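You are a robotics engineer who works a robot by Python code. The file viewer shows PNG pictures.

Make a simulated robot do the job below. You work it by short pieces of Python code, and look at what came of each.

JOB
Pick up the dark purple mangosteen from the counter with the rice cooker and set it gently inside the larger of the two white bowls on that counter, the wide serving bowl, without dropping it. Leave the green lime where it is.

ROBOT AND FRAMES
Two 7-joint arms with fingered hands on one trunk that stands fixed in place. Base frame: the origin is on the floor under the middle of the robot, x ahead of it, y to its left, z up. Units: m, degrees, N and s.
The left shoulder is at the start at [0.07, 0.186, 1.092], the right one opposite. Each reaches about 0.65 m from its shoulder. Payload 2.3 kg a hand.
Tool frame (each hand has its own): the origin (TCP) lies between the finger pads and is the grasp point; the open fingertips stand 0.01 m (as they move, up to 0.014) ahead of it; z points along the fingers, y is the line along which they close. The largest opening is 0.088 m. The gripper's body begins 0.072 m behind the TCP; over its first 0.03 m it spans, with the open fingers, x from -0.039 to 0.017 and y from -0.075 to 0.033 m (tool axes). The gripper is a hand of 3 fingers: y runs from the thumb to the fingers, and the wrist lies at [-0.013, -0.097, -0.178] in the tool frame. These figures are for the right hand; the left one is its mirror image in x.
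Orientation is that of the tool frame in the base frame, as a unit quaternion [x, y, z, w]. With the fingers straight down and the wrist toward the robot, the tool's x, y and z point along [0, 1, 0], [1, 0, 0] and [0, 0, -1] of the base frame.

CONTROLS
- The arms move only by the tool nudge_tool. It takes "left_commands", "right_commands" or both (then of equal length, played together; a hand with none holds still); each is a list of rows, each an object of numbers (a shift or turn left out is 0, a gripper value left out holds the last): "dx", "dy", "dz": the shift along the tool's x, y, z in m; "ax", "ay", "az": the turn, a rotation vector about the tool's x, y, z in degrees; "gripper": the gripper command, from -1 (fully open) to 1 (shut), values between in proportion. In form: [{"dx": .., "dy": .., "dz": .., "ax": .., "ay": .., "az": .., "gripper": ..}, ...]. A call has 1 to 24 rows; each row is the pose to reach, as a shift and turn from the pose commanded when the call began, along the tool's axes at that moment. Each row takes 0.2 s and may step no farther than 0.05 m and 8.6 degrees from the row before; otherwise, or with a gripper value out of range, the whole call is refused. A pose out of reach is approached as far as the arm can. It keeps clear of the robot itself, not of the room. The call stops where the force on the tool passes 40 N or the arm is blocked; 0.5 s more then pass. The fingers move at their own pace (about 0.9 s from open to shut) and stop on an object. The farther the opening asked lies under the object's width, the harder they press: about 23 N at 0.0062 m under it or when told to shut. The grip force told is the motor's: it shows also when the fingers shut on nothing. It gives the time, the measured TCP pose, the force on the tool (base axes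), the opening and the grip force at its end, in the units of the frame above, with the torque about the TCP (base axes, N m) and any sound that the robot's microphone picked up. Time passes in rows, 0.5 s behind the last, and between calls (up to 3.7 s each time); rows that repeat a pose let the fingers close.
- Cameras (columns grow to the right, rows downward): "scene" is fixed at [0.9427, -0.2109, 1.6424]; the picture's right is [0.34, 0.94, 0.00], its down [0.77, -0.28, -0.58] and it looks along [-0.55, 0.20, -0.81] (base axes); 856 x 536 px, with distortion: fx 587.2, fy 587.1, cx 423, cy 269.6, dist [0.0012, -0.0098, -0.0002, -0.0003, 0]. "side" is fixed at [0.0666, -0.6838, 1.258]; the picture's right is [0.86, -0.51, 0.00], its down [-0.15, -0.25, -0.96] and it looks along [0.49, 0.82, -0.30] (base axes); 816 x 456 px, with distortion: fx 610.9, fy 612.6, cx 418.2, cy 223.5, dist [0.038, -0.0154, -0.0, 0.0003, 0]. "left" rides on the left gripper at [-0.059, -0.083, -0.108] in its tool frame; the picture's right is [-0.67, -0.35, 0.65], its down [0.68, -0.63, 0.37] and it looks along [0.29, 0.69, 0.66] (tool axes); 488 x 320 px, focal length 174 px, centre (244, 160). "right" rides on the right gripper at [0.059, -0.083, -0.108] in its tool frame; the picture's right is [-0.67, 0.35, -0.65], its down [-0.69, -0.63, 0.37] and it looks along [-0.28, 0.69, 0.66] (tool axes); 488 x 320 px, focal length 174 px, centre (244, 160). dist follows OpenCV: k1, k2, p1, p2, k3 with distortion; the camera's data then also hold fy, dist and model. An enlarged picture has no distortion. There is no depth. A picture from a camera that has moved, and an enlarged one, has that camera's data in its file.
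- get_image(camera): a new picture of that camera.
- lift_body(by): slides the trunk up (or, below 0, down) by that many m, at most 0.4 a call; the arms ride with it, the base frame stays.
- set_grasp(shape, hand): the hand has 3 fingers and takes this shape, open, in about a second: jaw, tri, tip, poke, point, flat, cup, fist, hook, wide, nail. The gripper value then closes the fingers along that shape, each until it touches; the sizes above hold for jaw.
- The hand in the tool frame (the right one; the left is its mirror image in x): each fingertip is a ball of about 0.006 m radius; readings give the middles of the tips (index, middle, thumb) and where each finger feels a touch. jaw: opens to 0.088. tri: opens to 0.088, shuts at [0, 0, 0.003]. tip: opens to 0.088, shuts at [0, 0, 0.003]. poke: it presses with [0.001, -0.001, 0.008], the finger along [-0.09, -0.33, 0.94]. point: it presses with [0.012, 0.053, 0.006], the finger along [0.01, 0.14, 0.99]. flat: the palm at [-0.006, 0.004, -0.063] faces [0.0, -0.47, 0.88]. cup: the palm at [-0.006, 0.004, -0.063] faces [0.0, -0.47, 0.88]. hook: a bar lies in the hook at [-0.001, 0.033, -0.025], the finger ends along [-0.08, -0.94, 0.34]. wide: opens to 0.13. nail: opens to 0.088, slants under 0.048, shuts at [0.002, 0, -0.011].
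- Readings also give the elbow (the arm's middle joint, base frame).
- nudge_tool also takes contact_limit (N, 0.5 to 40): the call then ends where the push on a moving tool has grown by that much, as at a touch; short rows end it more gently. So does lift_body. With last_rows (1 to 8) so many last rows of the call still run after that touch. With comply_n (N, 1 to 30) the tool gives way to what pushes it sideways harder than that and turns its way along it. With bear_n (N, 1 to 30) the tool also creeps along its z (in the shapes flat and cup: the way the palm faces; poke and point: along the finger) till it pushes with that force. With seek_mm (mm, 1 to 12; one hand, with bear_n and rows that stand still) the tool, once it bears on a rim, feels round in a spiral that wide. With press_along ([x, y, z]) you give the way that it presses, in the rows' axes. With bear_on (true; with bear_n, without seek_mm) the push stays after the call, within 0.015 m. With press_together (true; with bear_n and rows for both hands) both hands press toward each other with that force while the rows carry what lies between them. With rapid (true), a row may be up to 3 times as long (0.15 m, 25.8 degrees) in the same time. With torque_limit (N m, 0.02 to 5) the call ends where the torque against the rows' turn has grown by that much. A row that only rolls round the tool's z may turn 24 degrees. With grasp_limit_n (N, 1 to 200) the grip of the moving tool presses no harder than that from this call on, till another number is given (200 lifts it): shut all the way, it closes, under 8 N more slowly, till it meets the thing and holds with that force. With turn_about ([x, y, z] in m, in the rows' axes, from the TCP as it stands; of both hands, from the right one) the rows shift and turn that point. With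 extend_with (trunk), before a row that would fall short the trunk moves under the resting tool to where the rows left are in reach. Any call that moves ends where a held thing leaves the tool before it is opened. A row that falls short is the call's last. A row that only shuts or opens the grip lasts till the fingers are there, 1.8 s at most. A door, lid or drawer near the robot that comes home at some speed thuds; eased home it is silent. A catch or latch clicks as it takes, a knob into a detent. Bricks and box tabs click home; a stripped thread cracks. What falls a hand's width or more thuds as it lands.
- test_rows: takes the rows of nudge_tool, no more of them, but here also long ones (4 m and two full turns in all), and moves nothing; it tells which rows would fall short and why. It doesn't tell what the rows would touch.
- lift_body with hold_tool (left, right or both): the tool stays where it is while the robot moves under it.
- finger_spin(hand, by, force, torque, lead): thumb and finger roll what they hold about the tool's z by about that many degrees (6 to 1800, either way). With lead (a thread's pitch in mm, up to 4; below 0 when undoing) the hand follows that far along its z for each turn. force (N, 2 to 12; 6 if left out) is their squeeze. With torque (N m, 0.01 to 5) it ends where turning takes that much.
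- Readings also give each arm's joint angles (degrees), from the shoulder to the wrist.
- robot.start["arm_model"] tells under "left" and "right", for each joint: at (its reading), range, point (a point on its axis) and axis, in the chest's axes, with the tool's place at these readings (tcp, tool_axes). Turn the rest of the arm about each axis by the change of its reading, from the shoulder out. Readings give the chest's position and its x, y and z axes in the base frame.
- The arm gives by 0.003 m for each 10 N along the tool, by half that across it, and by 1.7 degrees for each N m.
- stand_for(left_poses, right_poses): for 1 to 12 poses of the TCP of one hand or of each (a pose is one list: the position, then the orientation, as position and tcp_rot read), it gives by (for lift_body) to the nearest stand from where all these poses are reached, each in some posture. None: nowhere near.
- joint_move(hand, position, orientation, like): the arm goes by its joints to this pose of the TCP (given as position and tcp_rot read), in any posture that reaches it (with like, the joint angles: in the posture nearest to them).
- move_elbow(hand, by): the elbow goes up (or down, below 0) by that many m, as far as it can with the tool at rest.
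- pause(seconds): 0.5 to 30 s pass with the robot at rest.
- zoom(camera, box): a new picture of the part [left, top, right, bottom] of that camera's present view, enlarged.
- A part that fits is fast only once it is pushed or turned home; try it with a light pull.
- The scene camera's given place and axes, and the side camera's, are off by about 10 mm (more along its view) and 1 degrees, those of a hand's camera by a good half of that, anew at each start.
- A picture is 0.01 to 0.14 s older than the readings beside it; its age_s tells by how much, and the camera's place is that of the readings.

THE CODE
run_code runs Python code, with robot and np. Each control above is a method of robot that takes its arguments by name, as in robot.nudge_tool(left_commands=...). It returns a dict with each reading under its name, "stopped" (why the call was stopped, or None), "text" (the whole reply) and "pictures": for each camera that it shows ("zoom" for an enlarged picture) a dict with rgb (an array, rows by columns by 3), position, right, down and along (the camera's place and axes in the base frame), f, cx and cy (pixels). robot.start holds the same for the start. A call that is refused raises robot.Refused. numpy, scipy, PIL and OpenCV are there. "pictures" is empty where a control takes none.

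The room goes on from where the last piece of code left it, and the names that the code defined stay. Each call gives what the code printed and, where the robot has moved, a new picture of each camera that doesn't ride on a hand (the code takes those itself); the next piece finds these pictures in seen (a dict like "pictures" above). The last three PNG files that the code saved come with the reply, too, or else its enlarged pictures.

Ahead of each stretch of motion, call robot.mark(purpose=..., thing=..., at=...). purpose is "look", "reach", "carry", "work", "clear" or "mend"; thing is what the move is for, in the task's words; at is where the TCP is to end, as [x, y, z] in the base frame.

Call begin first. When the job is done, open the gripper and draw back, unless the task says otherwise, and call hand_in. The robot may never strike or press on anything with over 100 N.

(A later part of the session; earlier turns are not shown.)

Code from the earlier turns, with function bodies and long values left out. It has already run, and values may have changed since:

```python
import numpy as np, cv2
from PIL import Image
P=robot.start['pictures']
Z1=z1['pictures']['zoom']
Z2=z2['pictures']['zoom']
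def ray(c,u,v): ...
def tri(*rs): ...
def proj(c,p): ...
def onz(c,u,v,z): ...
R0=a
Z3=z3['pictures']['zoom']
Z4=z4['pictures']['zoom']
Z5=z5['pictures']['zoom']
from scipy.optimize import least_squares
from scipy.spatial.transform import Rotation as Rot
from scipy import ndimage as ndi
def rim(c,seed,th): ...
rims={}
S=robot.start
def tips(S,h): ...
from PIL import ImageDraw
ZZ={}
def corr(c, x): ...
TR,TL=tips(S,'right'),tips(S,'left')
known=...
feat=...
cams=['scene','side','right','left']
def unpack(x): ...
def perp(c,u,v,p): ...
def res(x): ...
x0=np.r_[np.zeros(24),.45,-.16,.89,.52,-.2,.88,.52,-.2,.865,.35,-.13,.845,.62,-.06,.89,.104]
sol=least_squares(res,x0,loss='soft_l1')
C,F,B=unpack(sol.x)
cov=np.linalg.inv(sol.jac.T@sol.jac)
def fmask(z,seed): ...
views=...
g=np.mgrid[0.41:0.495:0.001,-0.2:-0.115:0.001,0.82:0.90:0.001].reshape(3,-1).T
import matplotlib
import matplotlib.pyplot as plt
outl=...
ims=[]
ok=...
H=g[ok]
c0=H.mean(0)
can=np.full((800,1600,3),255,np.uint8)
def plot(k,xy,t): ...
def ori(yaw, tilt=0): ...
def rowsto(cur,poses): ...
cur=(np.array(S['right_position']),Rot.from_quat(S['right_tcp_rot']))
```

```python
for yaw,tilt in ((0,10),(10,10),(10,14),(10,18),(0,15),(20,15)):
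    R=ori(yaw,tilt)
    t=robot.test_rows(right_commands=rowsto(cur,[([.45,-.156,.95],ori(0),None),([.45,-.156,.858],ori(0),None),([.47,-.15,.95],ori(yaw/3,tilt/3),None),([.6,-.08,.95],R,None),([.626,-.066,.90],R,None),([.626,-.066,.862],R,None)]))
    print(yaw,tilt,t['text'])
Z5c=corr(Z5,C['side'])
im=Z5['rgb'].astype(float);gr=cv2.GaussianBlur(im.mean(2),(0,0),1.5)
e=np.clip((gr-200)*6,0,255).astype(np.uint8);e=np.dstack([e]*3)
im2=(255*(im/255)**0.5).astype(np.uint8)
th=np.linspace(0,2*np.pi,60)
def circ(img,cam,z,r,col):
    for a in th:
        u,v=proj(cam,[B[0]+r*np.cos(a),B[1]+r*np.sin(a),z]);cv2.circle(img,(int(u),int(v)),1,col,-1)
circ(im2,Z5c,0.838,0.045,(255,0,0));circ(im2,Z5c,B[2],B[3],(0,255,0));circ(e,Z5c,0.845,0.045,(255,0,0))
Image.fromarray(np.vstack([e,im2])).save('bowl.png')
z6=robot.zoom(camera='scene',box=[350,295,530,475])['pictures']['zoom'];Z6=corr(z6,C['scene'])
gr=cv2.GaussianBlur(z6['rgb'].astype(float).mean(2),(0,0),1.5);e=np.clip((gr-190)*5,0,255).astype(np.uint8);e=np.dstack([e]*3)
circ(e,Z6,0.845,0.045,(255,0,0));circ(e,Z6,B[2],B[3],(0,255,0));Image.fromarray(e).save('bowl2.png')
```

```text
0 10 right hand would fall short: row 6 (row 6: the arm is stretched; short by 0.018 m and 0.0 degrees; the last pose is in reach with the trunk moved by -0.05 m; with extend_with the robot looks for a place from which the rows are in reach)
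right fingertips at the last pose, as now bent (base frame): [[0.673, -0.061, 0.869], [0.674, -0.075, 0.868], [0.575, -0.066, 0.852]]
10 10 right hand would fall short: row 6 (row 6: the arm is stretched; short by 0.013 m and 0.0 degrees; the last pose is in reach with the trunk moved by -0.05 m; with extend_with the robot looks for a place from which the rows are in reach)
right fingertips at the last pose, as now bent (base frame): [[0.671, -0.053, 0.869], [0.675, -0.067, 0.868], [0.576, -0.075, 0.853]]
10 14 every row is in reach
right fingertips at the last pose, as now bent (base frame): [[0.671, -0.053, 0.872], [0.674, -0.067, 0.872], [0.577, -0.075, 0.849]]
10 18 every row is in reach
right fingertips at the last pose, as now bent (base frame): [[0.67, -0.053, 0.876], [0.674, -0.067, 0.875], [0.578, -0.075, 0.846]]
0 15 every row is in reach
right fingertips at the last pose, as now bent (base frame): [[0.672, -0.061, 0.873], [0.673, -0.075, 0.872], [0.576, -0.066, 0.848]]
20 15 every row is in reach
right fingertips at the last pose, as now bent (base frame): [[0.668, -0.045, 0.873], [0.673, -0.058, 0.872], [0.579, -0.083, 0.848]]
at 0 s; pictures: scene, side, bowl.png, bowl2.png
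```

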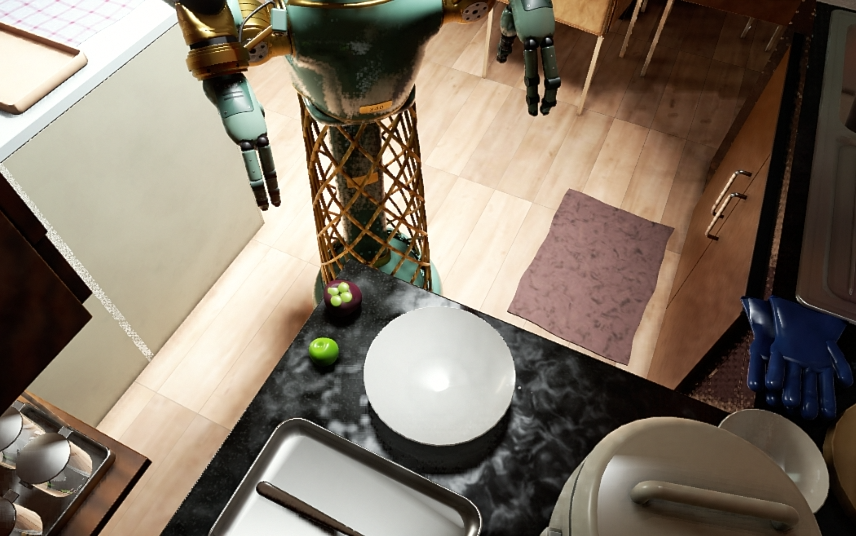

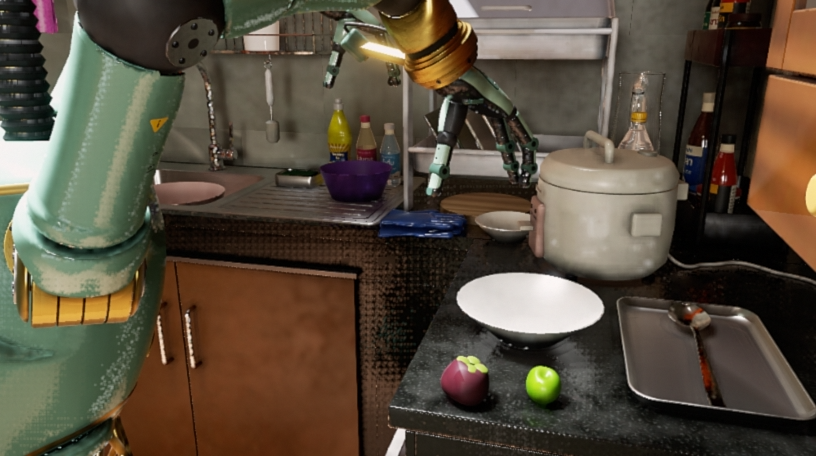

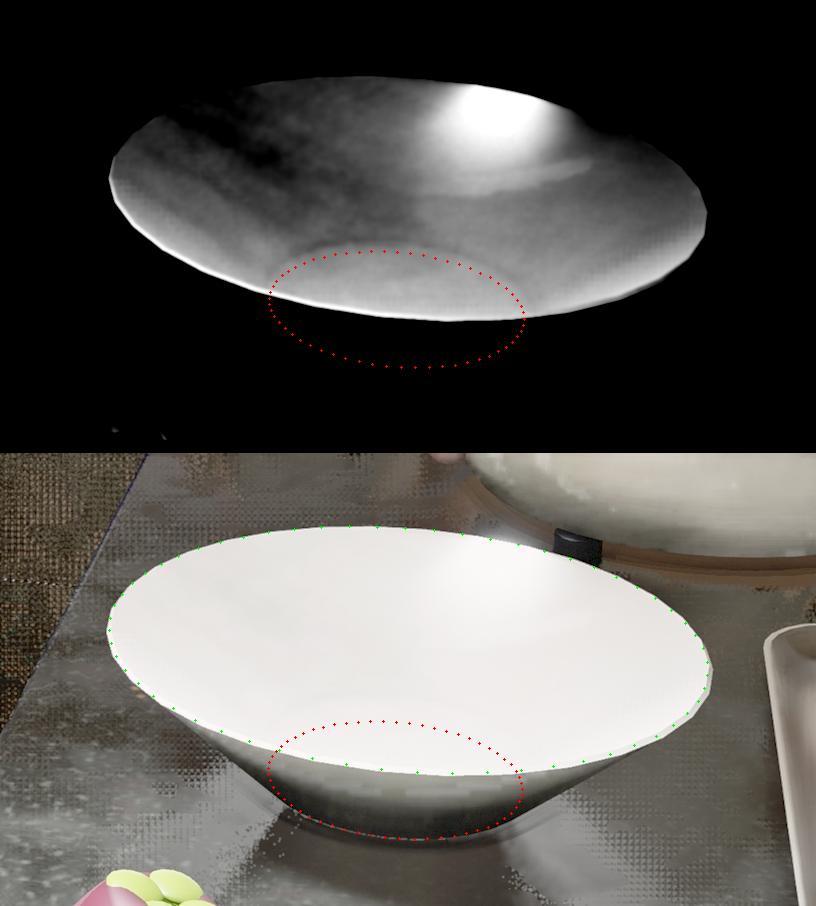

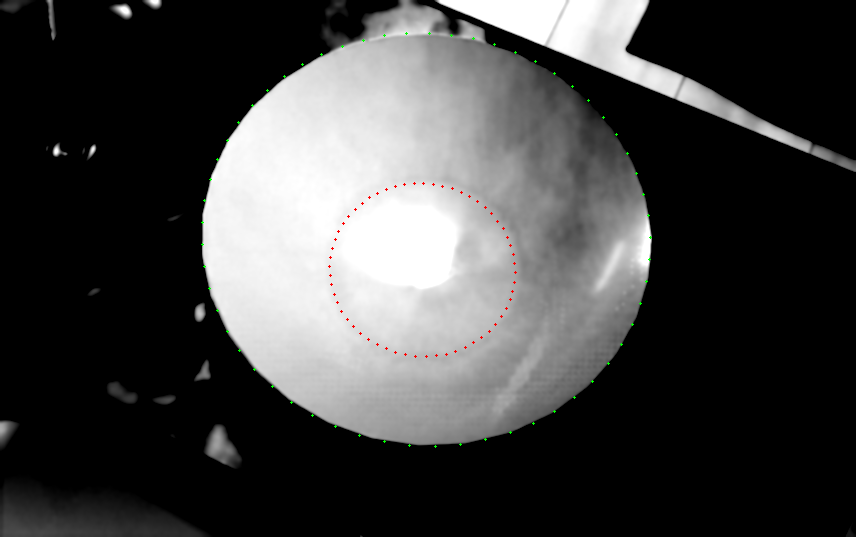

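```python
def pose(r): return (np.array(r['right_position']),Rot.from_quat(r['right_tcp_rot']))
def ease(n): return (1-np.cos(np.pi*np.arange(1,n+1)/n))/2
def bez(ps,t):
    ps=[np.array(p,float) for p in ps]
    while len(ps)>1: ps=[a*(1-t)+b*t for a,b in zip(ps,ps[1:])]
    return ps[0]
def path(cur,ctrl,R1,n,gr=None):
    p0,Ra=cur;ts=np.linspace(0,1,200);Q=np.array([bez([p0]+ctrl,t) for t in ts])
    L=np.r_[0,np.cumsum(np.linalg.norm(np.diff(Q,axis=0),axis=1))];rv=(Ra.inv()*R1).as_rotvec()
    return [(bez([p0]+ctrl,np.interp(s*L[-1],L,ts)),Ra*Rot.from_rotvec(rv*s),gr) for s in ease(n)]
pre=[0.451,-0.157,0.925]
robot.mark(purpose='reach',thing='dark purple mangosteen',at=[0.451,-0.157,0.861])
r=robot.nudge_tool(right_commands=rowsto(cur,path(cur,[[0.451,-0.157,1.0],pre],ori(0),9)))
print(r['text']);cmd=(np.array(pre),ori(0))
h=robot.get_image(camera='right')['pictures']['right'];H1=h
Image.fromarray(h['rgb']).resize((976,640),Image.LANCZOS).save('r.png')
za=robot.zoom(camera='side',box=[390,290,590,420])['pictures']['zoom']
zb=robot.zoom(camera='scene',box=[270,220,420,370])['pictures']['zoom']
def overlay(z,cn,r,name,extra=()):
    zc=corr(z,C[cn]);im=Image.fromarray(z['rgb']);d=ImageDraw.Draw(im)
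    for t,rad,col in [(t,0.006,'red') for t in tips(r,'right')]+list(extra):
        u,v=proj(zc,t);q=z['f']*rad/((t-zc['position'])@zc['along']);d.ellipse([u-q,v-q,u+q,v+q],outline=col)
    im.save(name)
M=np.array([0.451,-0.1565,0.863])
overlay(za,'side',r,'a.png',[(M,0.029,'cyan')]);overlay(zb,'scene',r,'b.png',[(M,0.029,'cyan')])
hc=corr(h,C['right']);print(proj(hc,M)*2,proj(hc,F['calyx'])*2,proj(hc,F['lime'])*2)
```

```text
clock: 2.8
left_position: [0.4456, 0.0927, 1.1988]
left_tcp_rot: [0.707, 0.707, 0.0, -0.001]
left_ft_force: [0.0, 0.3, 0.0]
left_torque: [0.0, -0.04, -0.02]
left_width: 0.0877
left_finger_force: 0.1
left_shape: jaw
left_fingertips: [[-0.005, 0.0488, 0.0028], [0.0083, 0.0499, 0.0037], [0.0, -0.0502, 0.0008]]
left_joint angles: [160.1, 5.6, 35.9, 60.7, -34.2, -72.5, 29.0]
left_elbow: [0.1672, 0.1952, 1.3014]
right_position: [0.4486, -0.1576, 0.9235]
right_tcp_rot: [0.707, 0.707, 0.0, -0.002]
right_ft_force: [0.4, -0.3, -0.3]
right_torque: [0.01, 0.0, 0.01]
right_width: 0.0877
right_finger_force: 0.1
right_shape: jaw
right_fingertips: [[0.0049, 0.0493, 0.0014], [-0.0085, 0.0494, 0.0029], [-0.0012, -0.0495, 0.0006]]
right_joint angles: [140.1, 24.2, 23.8, 114.2, -109.1, -30.3, 93.6]
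right_elbow: [0.2242, -0.2701, 1.2424]
right joints allow a turn about the tool's z of: [120.0, -10.0]
trunk travel left (down, up): [-0.65, 0.19]
chest position: [0.0047, -0.0001, 1.0938]
chest axes: [[1.0, 0.0, -0.0047], [0.0, 1.0, 0.0007], [0.0047, -0.0007, 1.0]]
[417.20992278 398.9700012 ] [454.60766842 383.82595844] [516.94221221 357.98187173]
at 3 s; pictures: scene, side, r.png, a.png, b.png
```

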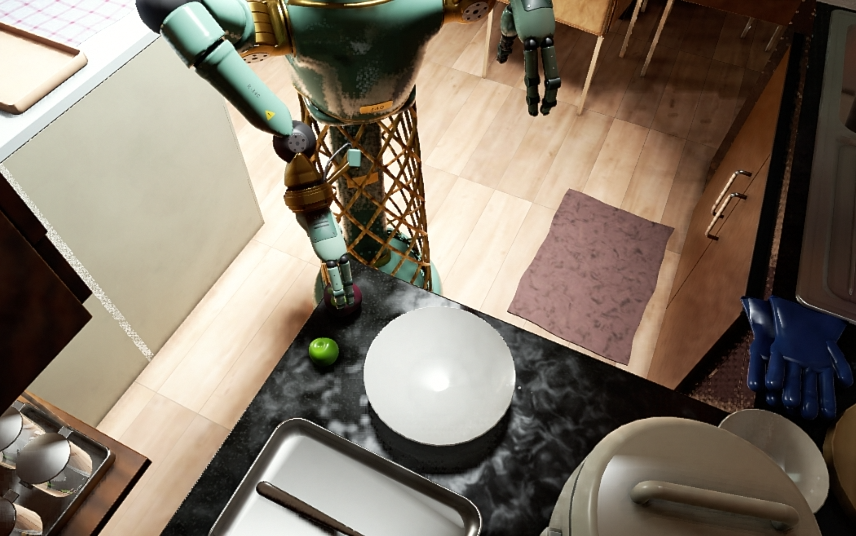

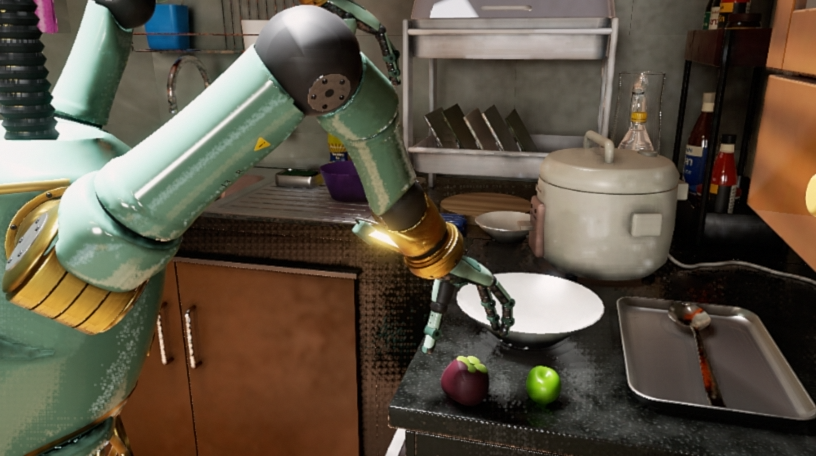

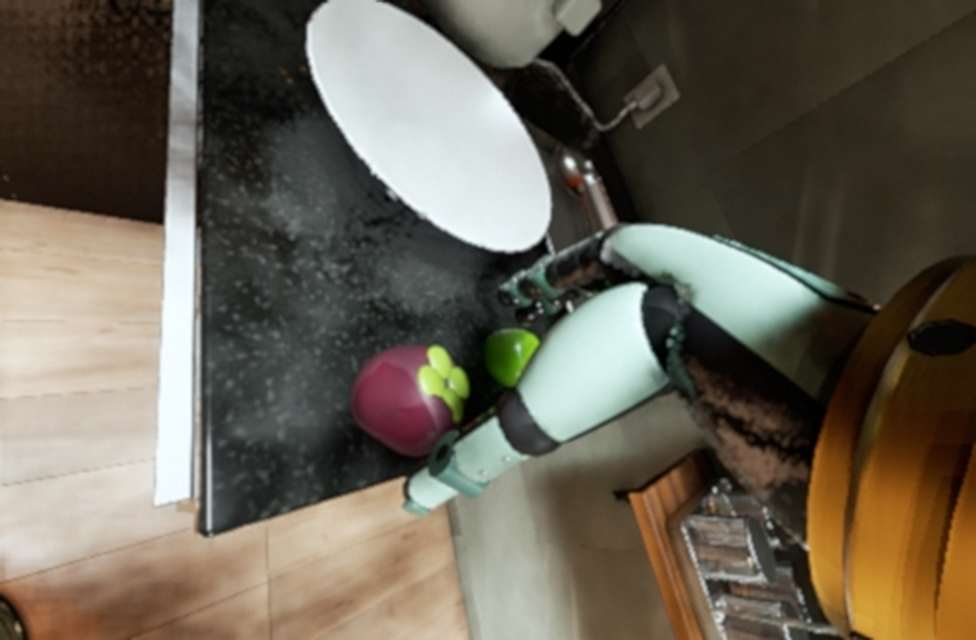

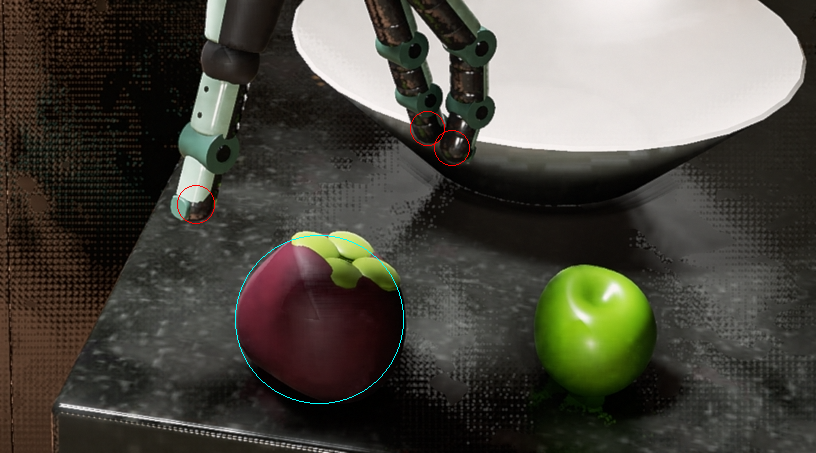

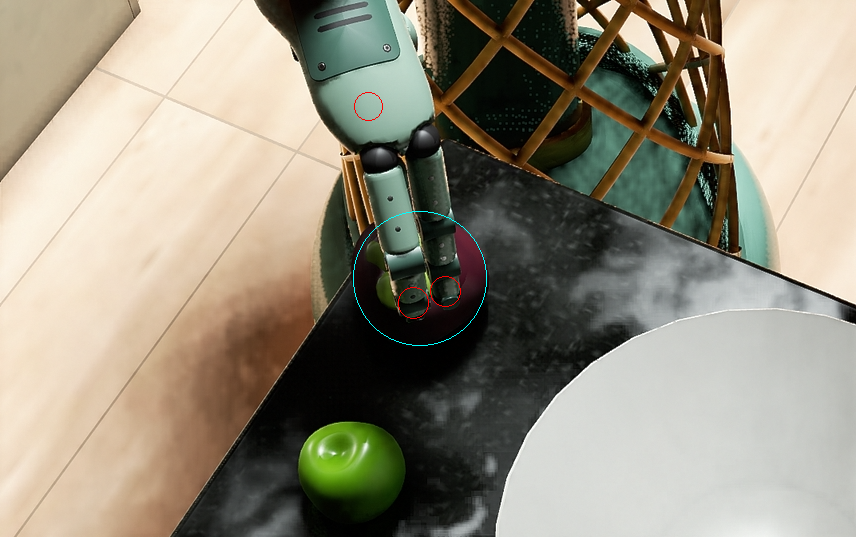

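```python
cur=pose(r)
G=[0.451,-0.156,0.861]
robot.mark(purpose='reach',thing='dark purple mangosteen',at=G)
ps=path(cur,[[0.451,-0.156,0.90],G],ori(0),6,-1)
ps+=[(G,ori(0),1)]
r=robot.nudge_tool(right_commands=rowsto(cur,ps),grasp_limit_n=12)
print(r['text'])
h=robot.get_image(camera='right')['pictures']['right']
Image.fromarray(h['rgb']).resize((976,640),Image.LANCZOS).save('r.png')
za=robot.zoom(camera='side',box=[390,310,590,420])['pictures']['zoom']
zb=robot.zoom(camera='scene',box=[280,250,410,370])['pictures']['zoom']
overlay(za,'side',r,'a.png',[(M,0.029,'cyan')]);overlay(zb,'scene',r,'b.png',[(M,0.029,'cyan')])
```

```text
clock: 6.4
left_position: [0.4456, 0.0926, 1.1989]
left_tcp_rot: [0.707, 0.707, 0.0, -0.001]
left_ft_force: [0.1, -0.1, 0.1]
left_torque: [-0.03, -0.04, -0.04]
left_width: 0.0877
left_finger_force: 0.0
left_shape: jaw
left_fingertips: [[-0.005, 0.0488, 0.0028], [0.0083, 0.0499, 0.0037], [0.0, -0.0502, 0.0008]]
left_joint angles: [160.1, 5.6, 35.9, 60.8, -34.2, -72.5, 29.0]
left_elbow: [0.1619, 0.1938, 1.3015]
right_position: [0.4525, -0.1569, 0.8624]
right_tcp_rot: [0.707, 0.707, 0.001, 0.002]
right_ft_force: [0.3, 1.0, -0.9]
right_torque: [-0.01, 0.02, 0.01]
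right_width: 0.0471
right_finger_force: 12.2
right_shape: jaw
right_fingertips: [[0.0051, 0.0282, 0.0033], [-0.0093, 0.0307, 0.0031], [-0.0001, -0.0299, 0.0025]]
right_touch: [[0.0044, 0.0261, 0.0018], [-0.0082, 0.0267, 0.002], [0.0005, -0.0258, 0.0022]]
right_joint angles: [124.8, 26.7, 27.6, 112.1, -130.3, -35.7, 108.2]
right_elbow: [0.2511, -0.2787, 1.1972]
right joints allow a turn about the tool's z of: [120.0, -110.0]
trunk travel left (down, up): [-0.65, 0.19]
chest position: [0.0049, -0.0002, 1.0938]
chest axes: [[1.0, 0.0, -0.005], [0.0, 1.0, 0.0008], [0.005, -0.0008, 1.0]]
at 6 s; pictures: scene, side, r.png, a.png, b.png
```

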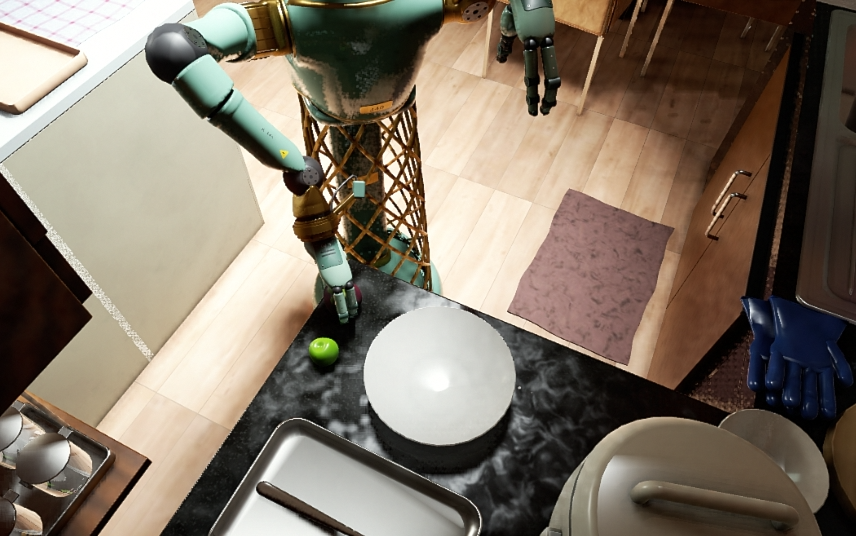

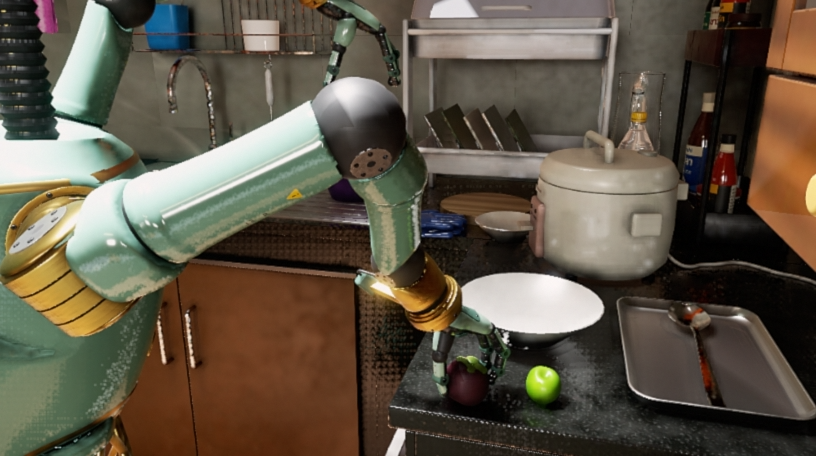

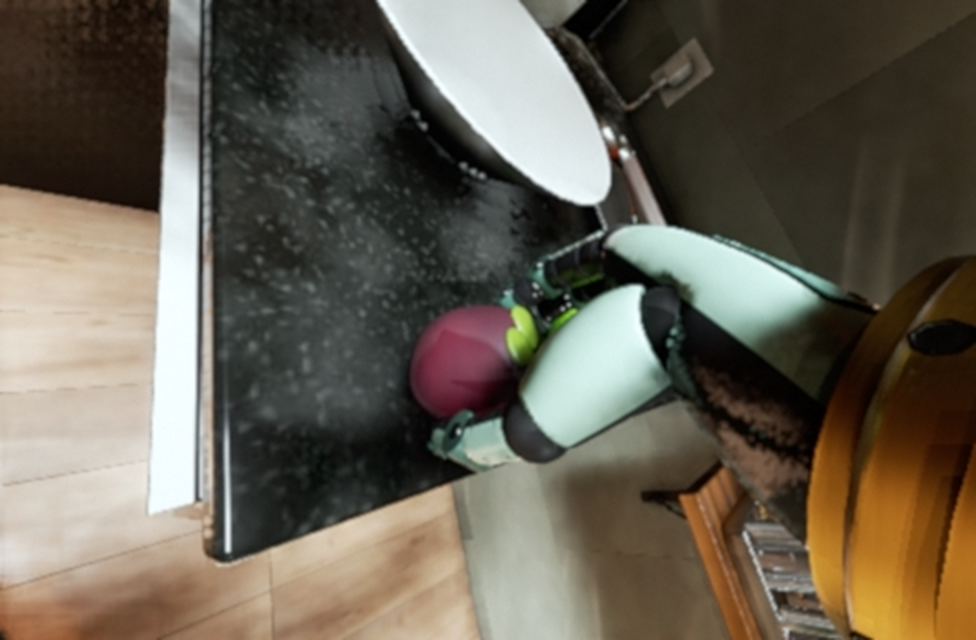

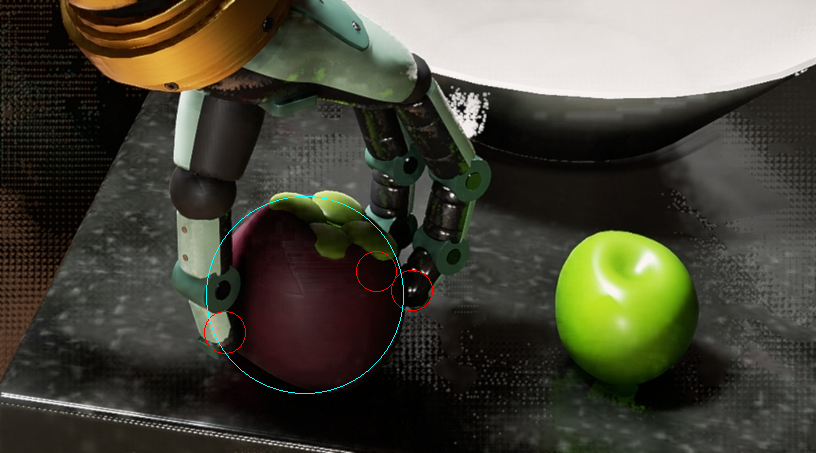

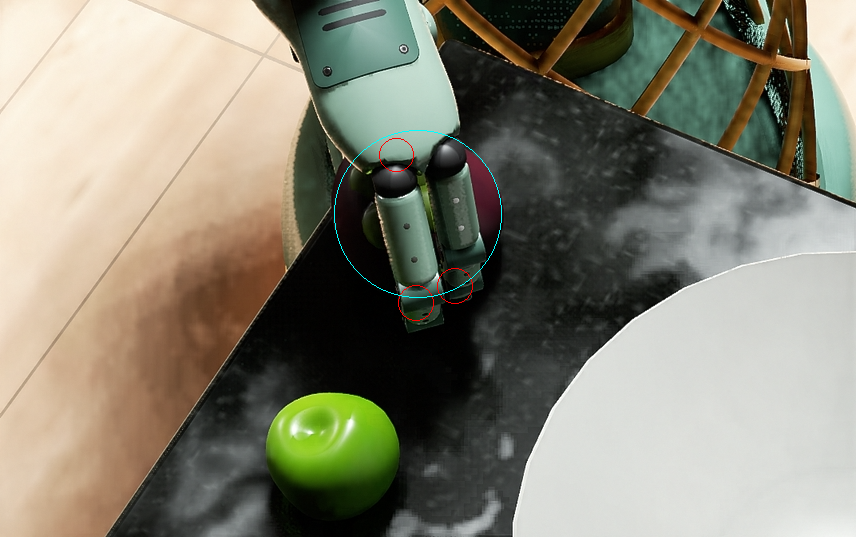

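```python
cur=pose(r);r_grasp=r
Rp=ori(10,14)
A=[0.627,-0.065,0.892]
ps=path(cur,[[0.4525,-0.157,0.975],[0.49,-0.137,0.975],[0.625,-0.066,0.985],A],Rp,16)
for p,R,_ in ps:
    d=np.hypot(*(p[:2]-B[:2]));print(p.round(3),'to rim',round(np.hypot(d-B[3],p[2]-B[2]),3))
rows=rowsto(cur,ps)
t=robot.test_rows(right_commands=rows+rowsto(cur,[([0.627,-0.065,0.864],Rp,None)]));print(t['text'])
if 'every row' in t['text']:
    robot.mark(purpose='carry',thing='dark purple mangosteen',at=[0.627,-0.065,0.869])
    r=robot.nudge_tool(right_commands=rows)
    print(r['text'])
    h=robot.get_image(camera='right')['pictures']['right']
    Image.fromarray(h['rgb']).resize((976,640),Image.LANCZOS).save('r.png')
    za=robot.zoom(camera='side',box=[440,240,620,360])['pictures']['zoom']
    zb=robot.zoom(camera='scene',box=[350,295,530,455])['pictures']['zoom']
    overlay(za,'side',r,'a.png');overlay(zb,'scene',r,'b.png')
```

```text
[ 0.453 -0.157  0.865] to rim 0.099
[ 0.453 -0.157  0.874] to rim 0.097
[ 0.453 -0.156  0.888] to rim 0.094
[ 0.456 -0.155  0.907] to rim 0.092
[ 0.463 -0.152  0.928] to rim 0.091
[ 0.477 -0.144  0.948] to rim 0.087
[ 0.5   -0.132  0.961] to rim 0.08
[ 0.526 -0.118  0.966] to rim 0.073
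[ 0.552 -0.105  0.964] to rim 0.073
[ 0.576 -0.092  0.958] to rim 0.079
[ 0.597 -0.081  0.947] to rim 0.087
[ 0.613 -0.072  0.933] to rim 0.095
[ 0.622 -0.068  0.917] to rim 0.099
[ 0.626 -0.066  0.903] to rim 0.101
[ 0.627 -0.065  0.895] to rim 0.102
[ 0.627 -0.065  0.892] to rim 0.102
every row is in reach
right fingertips at the last pose, as now bent (base frame): [[0.654, -0.054, 0.868], [0.658, -0.068, 0.869], [0.598, -0.069, 0.855]]
clock: 10.1
left_position: [0.4466, 0.0933, 1.1997]
left_tcp_rot: [0.707, 0.707, 0.0, -0.001]
left_ft_force: [0.1, -0.3, -0.5]
left_torque: [0.01, -0.01, 0.01]
left_width: 0.0877
left_finger_force: 0.0
left_shape: jaw
left_fingertips: [[-0.005, 0.0488, 0.0028], [0.0083, 0.0499, 0.0037], [0.0, -0.0502, 0.0008]]
left_joint angles: [160.4, 5.6, 36.0, 60.6, -34.1, -72.8, 28.9]
left_elbow: [0.1654, 0.1952, 1.3007]
right_position: [0.6296, -0.0647, 0.8917]
right_tcp_rot: [0.637, 0.761, 0.093, 0.079]
right_ft_force: [-0.2, 1.2, 0.2]
right_torque: [0.01, 0.03, 0.0]
right_width: 0.0461
right_finger_force: 12.0
right_shape: jaw
right_fingertips: [[0.0054, 0.028, 0.0027], [-0.0105, 0.031, 0.0031], [0.0006, -0.0302, 0.0027]]
right_touch: [[0.003, 0.0251, 0.0028], [-0.009, 0.0271, 0.0016], [0.0001, -0.0255, 0.0026]]
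right_joint angles: [98.2, -0.2, 38.3, 38.3, -74.7, -21.2, 40.6]
right_elbow: [0.2993, -0.1711, 1.104]
right joints allow a turn about the tool's z of: [30.0, 0.0]
trunk travel left (down, up): [-0.65, 0.19]
chest position: [0.0073, 0.0001, 1.0918]
chest axes: [[1.0, 0.0, -0.006], [0.0, 1.0, -0.0002], [0.006, 0.0002, 1.0]]
at 10 s; pictures: scene, side, r.png, a.png, b.png
```

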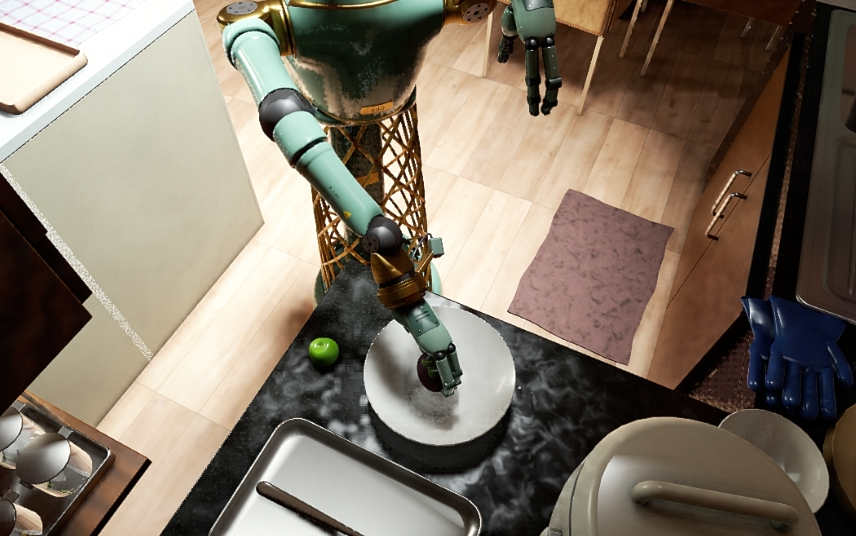

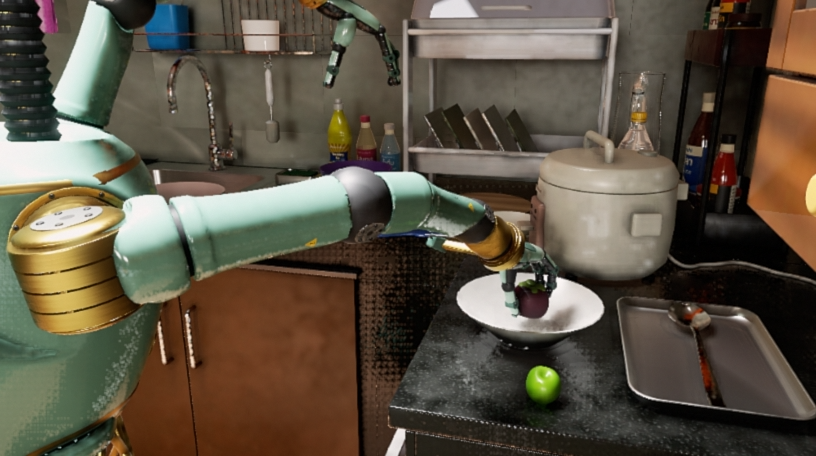

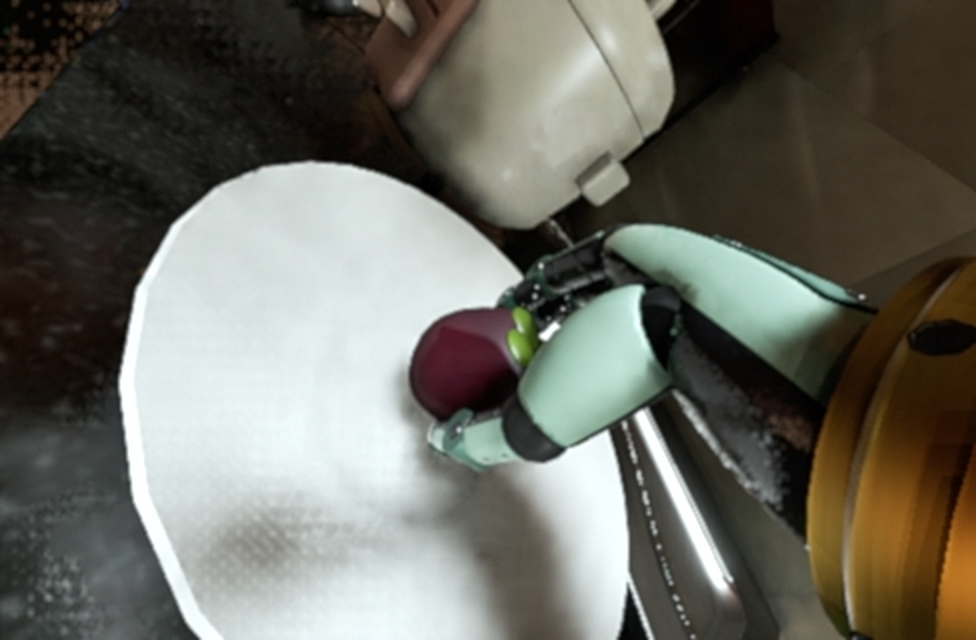

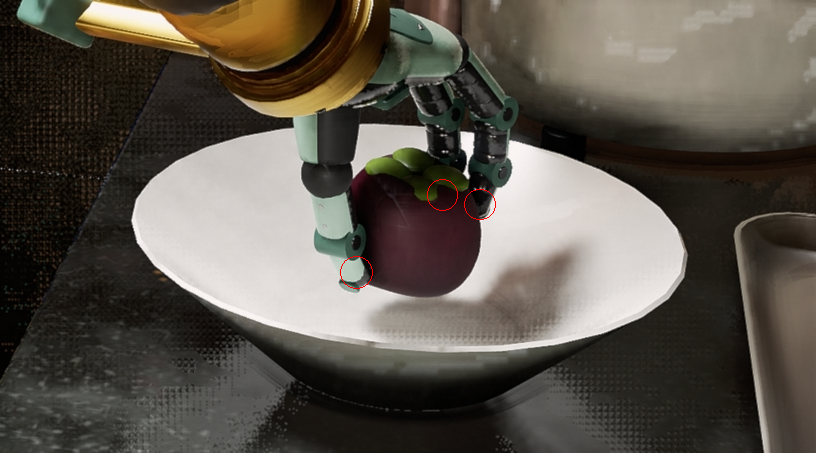

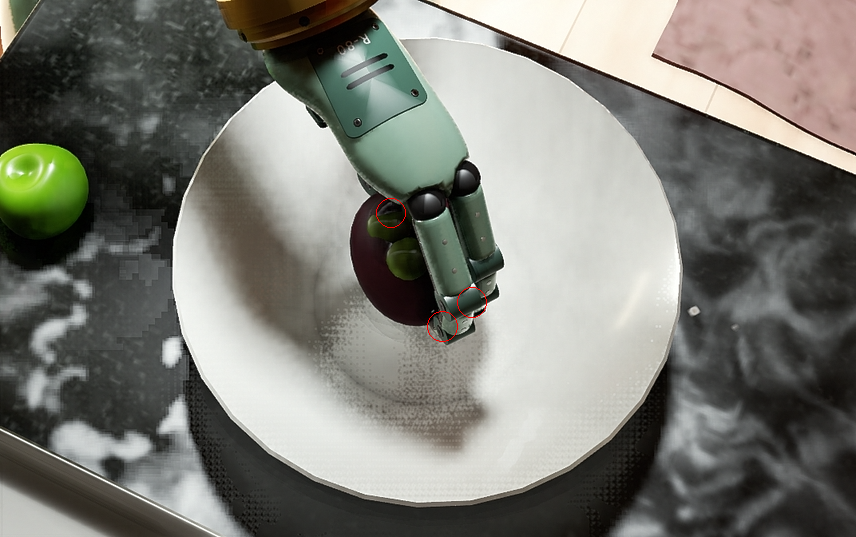

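```python
cur=pose(r)
zs=[0.887,0.882,0.878,0.875,0.873,0.871,0.869,0.867,0.865,0.863,0.861]
ps=[([0.6296-0.002*min(1,(0.8917-z)/0.015),-0.0647,z],cur[1],None) for z in zs]
robot.mark(purpose='carry',thing='dark purple mangosteen',at=[0.628,-0.065,0.869])
r=robot.nudge_tool(right_commands=rowsto(cur,ps),contact_limit=2.5)
print(r['text'])
h=robot.get_image(camera='right')['pictures']['right']
Image.fromarray(h['rgb']).resize((976,640),Image.LANCZOS).save('r.png')
za=robot.zoom(camera='side',box=[440,240,620,360])['pictures']['zoom']
zb=robot.zoom(camera='scene',box=[350,295,530,455])['pictures']['zoom']
overlay(za,'side',r,'a.png');overlay(zb,'scene',r,'b.png');print(tips(r,'right'))
```

```text
clock: 12.3
left_position: [0.4465, 0.0932, 1.1996]
left_tcp_rot: [0.707, 0.707, 0.0, -0.001]
left_ft_force: [0.7, 0.2, -0.2]
left_torque: [0.0, -0.01, 0.01]
left_width: 0.0877
left_finger_force: 0.1
left_shape: jaw
left_fingertips: [[-0.005, 0.0488, 0.0028], [0.0083, 0.0499, 0.0037], [0.0, -0.0502, 0.0008]]
left_joint angles: [160.2, 5.5, 36.0, 60.5, -34.1, -72.8, 28.9]
left_elbow: [0.1654, 0.1952, 1.3007]
right_position: [0.6273, -0.0626, 0.8712]
right_tcp_rot: [0.637, 0.761, 0.092, 0.08]
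right_ft_force: [0.0, 0.1, 0.0]
right_torque: [-0.01, 0.02, 0.0]
right_width: 0.0463
right_finger_force: 12.4
right_shape: jaw
right_fingertips: [[0.0054, 0.028, 0.0027], [-0.0105, 0.031, 0.0031], [0.0006, -0.0302, 0.0027]]
right_touch: [[0.003, 0.0252, 0.0031], [-0.0088, 0.0268, 0.0021], [0.0004, -0.0256, 0.0028]]
right_joint angles: [94.0, -1.8, 37.3, 34.4, -74.6, -19.6, 40.5]
right_elbow: [0.2968, -0.1648, 1.0893]
right joints allow a turn about the tool's z of: [20.0, 0.0]
trunk travel left (down, up): [-0.649, 0.191]
chest position: [0.0059, 0.0006, 1.0919]
chest axes: [[1.0, 0.0, -0.0055], [0.0, 1.0, -0.0002], [0.0055, 0.0002, 1.0]]
stopped in row 9 (right hand): the force on the tool changed by as much as was asked; the commanded pose now lies on the row's line, as far along as the tool got
[[ 0.6537387  -0.05238368  0.8753318 ]
 [ 0.6594892  -0.06750761  0.8757421 ]
 [ 0.59899822 -0.06708058  0.86126905]]
at 12 s; pictures: scene, side, r.png, a.png, b.png
```

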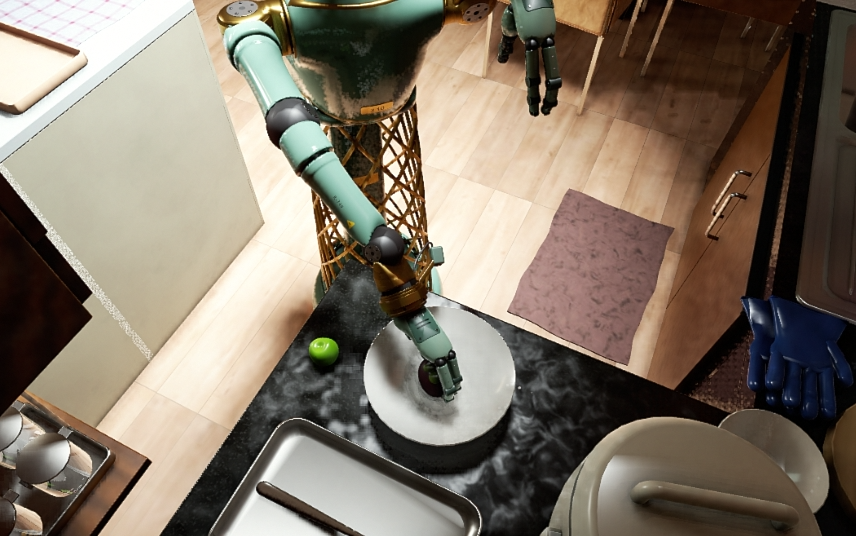

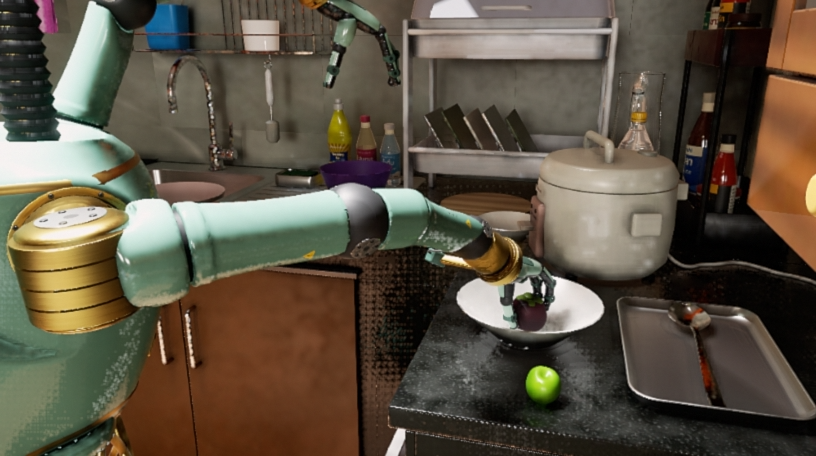

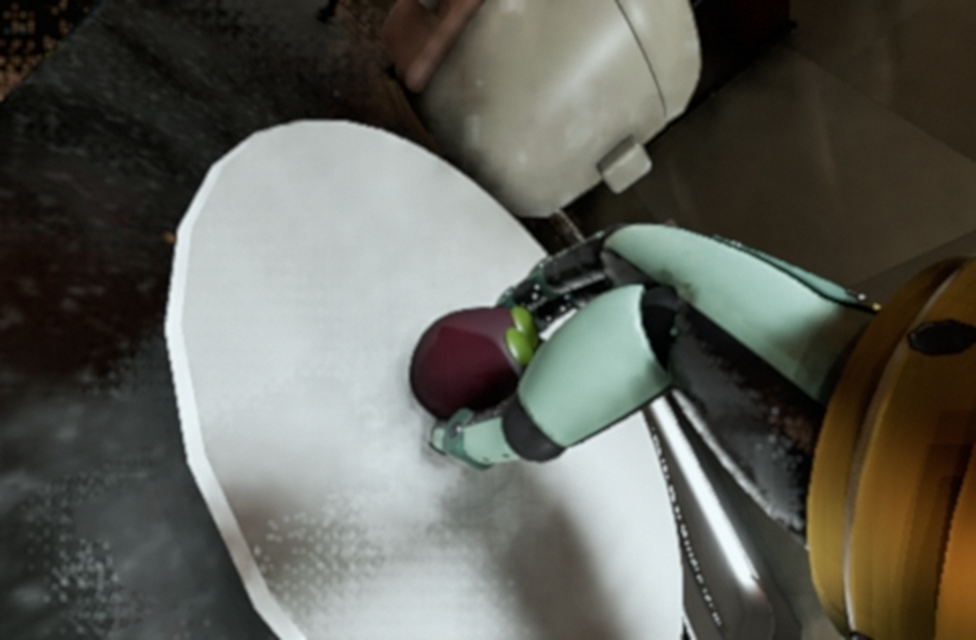

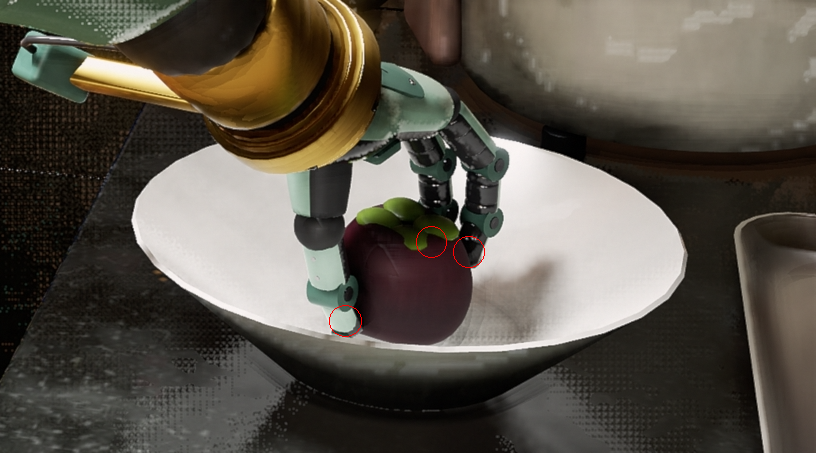

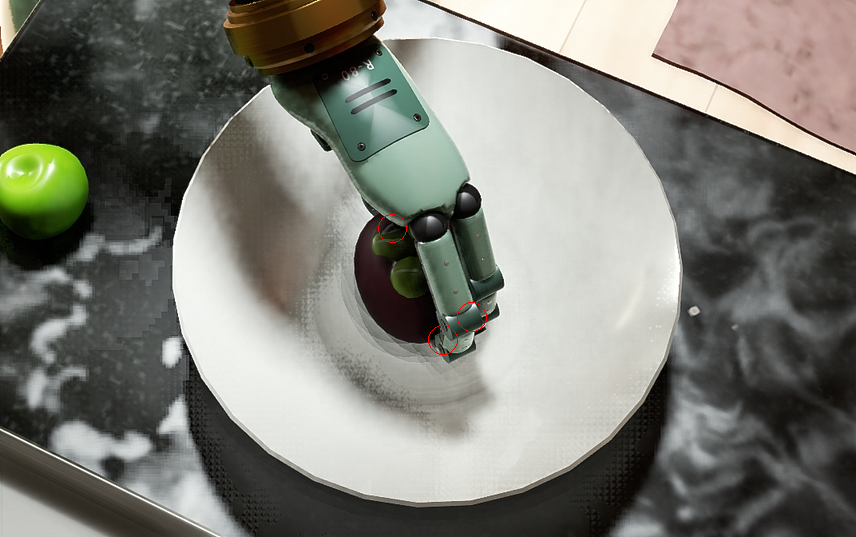

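```python
cur=pose(r)
p0,Rc=cur;up=-Rc.apply([0,0,1])
E=[0.545,-0.105,1.03]
robot.mark(purpose='clear',thing='dark purple mangosteen',at=E)
ps=[(p0,Rc,-0.25),(p0,Rc,-0.5),(p0,Rc,-0.7)]
out=path(cur,[p0+0.1*up,E],Rc,10)
ps+=[(p,R,(-0.7 if p[2]<0.882 else -1)) for p,R,_ in out]
r=robot.nudge_tool(right_commands=rowsto(cur,ps))
print(r['text'])
h=robot.get_image(camera='right')['pictures']['right']
Image.fromarray(h['rgb']).resize((976,640),Image.LANCZOS).save('r.png')
za=robot.zoom(camera='side',box=[420,250,640,420])['pictures']['zoom']
zb=robot.zoom(camera='scene',box=[290,280,540,460])['pictures']['zoom']
overlay(za,'side',r,'a.png',[(F['lime'],0.022,'cyan')]);overlay(zb,'scene',r,'b.png',[(F['lime'],0.022,'cyan')])
```

```text
clock: 16.2
left_position: [0.446, 0.0935, 1.1998]
left_tcp_rot: [0.707, 0.707, 0.0, -0.001]
left_ft_force: [0.6, -0.2, 0.0]
left_torque: [0.0, 0.0, 0.01]
left_width: 0.0877
left_finger_force: 0.1
left_shape: jaw
left_fingertips: [[-0.005, 0.0488, 0.0028], [0.0083, 0.0499, 0.0037], [0.0, -0.0502, 0.0008]]
left_joint angles: [160.1, 5.6, 35.9, 60.6, -34.2, -72.6, 28.9]
left_elbow: [0.1633, 0.1927, 1.2991]
right_position: [0.5425, -0.1064, 1.0312]
right_tcp_rot: [0.637, 0.761, 0.093, 0.079]
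right_ft_force: [-0.3, 0.4, -0.3]
right_torque: [0.0, 0.0, -0.02]
right_width: 0.088
right_finger_force: 0.1
right_shape: jaw
right_fingertips: [[0.0049, 0.0491, 0.0025], [-0.0092, 0.0494, 0.0029], [0.0001, -0.0495, 0.0011]]
right_joint angles: [141.4, 14.3, 28.4, 88.1, -78.7, -21.5, 58.2]
right_elbow: [0.2251, -0.2322, 1.2541]
right joints allow a turn about the tool's z of: [80.0, -70.0]
trunk travel left (down, up): [-0.649, 0.191]
chest position: [0.0058, -0.0006, 1.0926]
chest axes: [[1.0, 0.0, -0.005], [0.0, 1.0, 0.0004], [0.005, -0.0004, 1.0]]
at 16 s; pictures: scene, side, r.png, a.png, b.png
```

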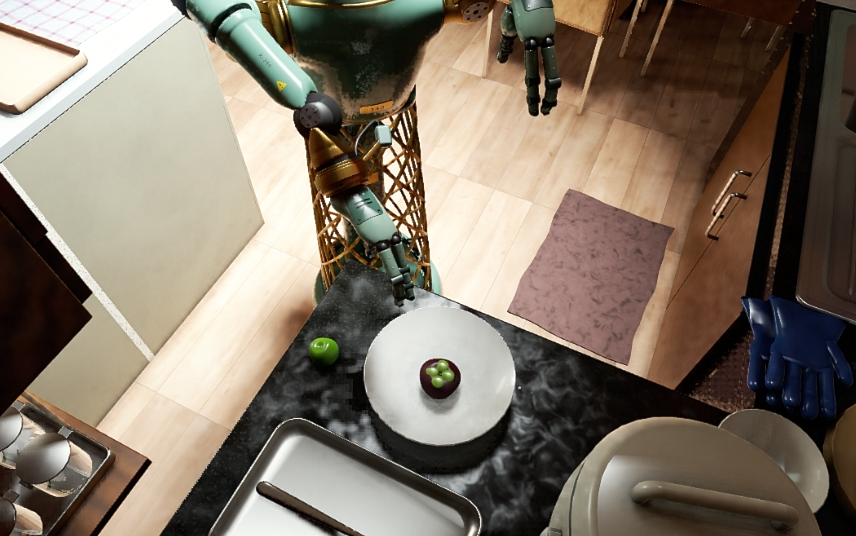

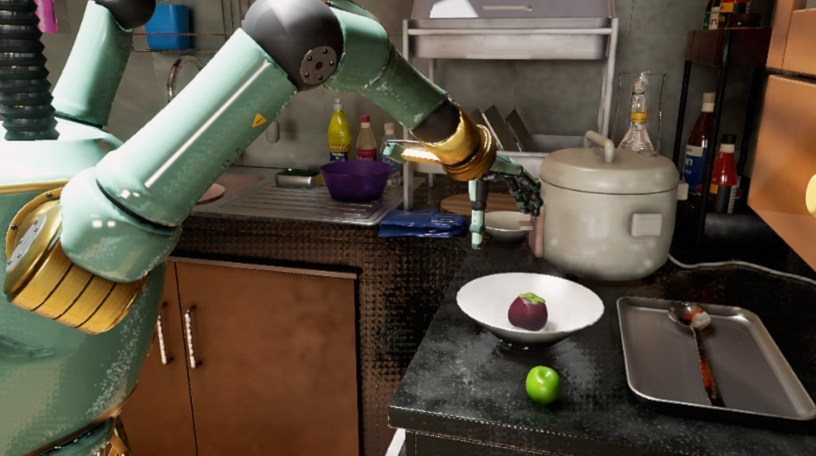

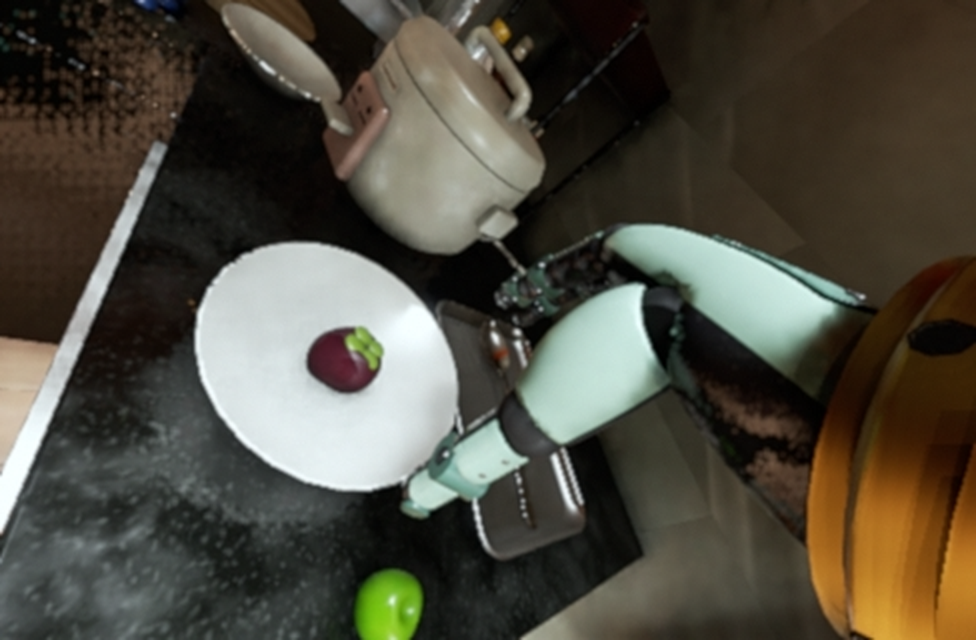

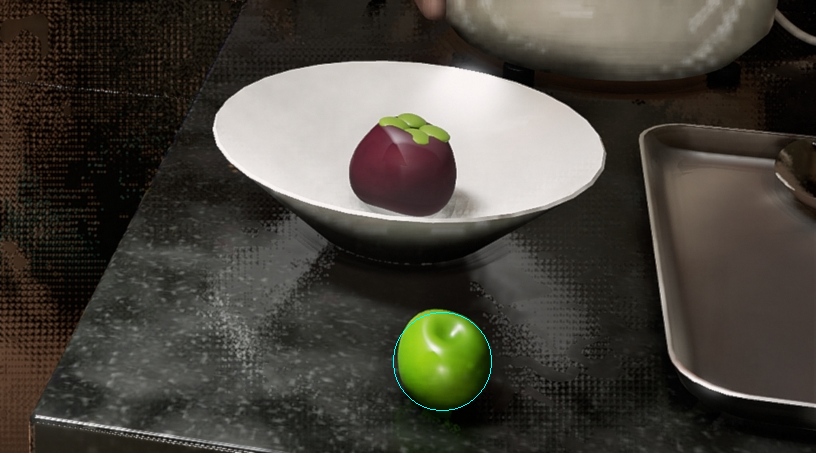

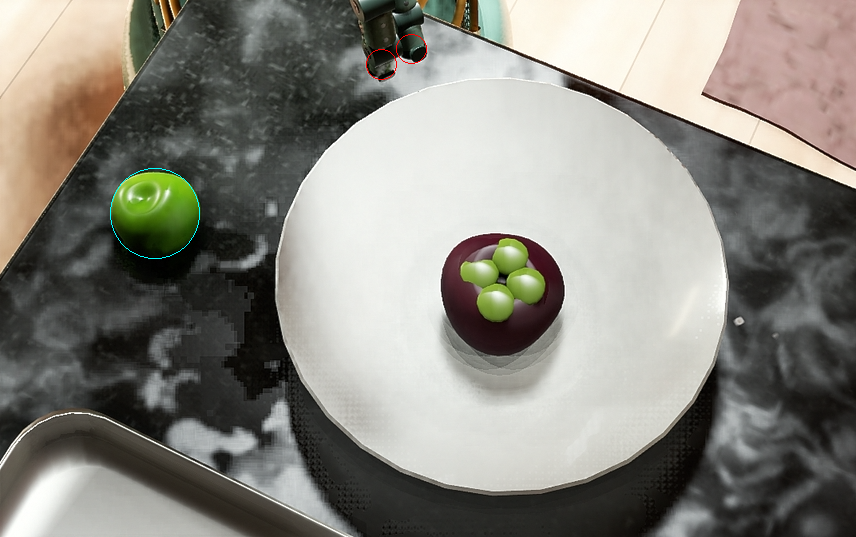

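Request:
hand_in()

```text
Handed in.
```

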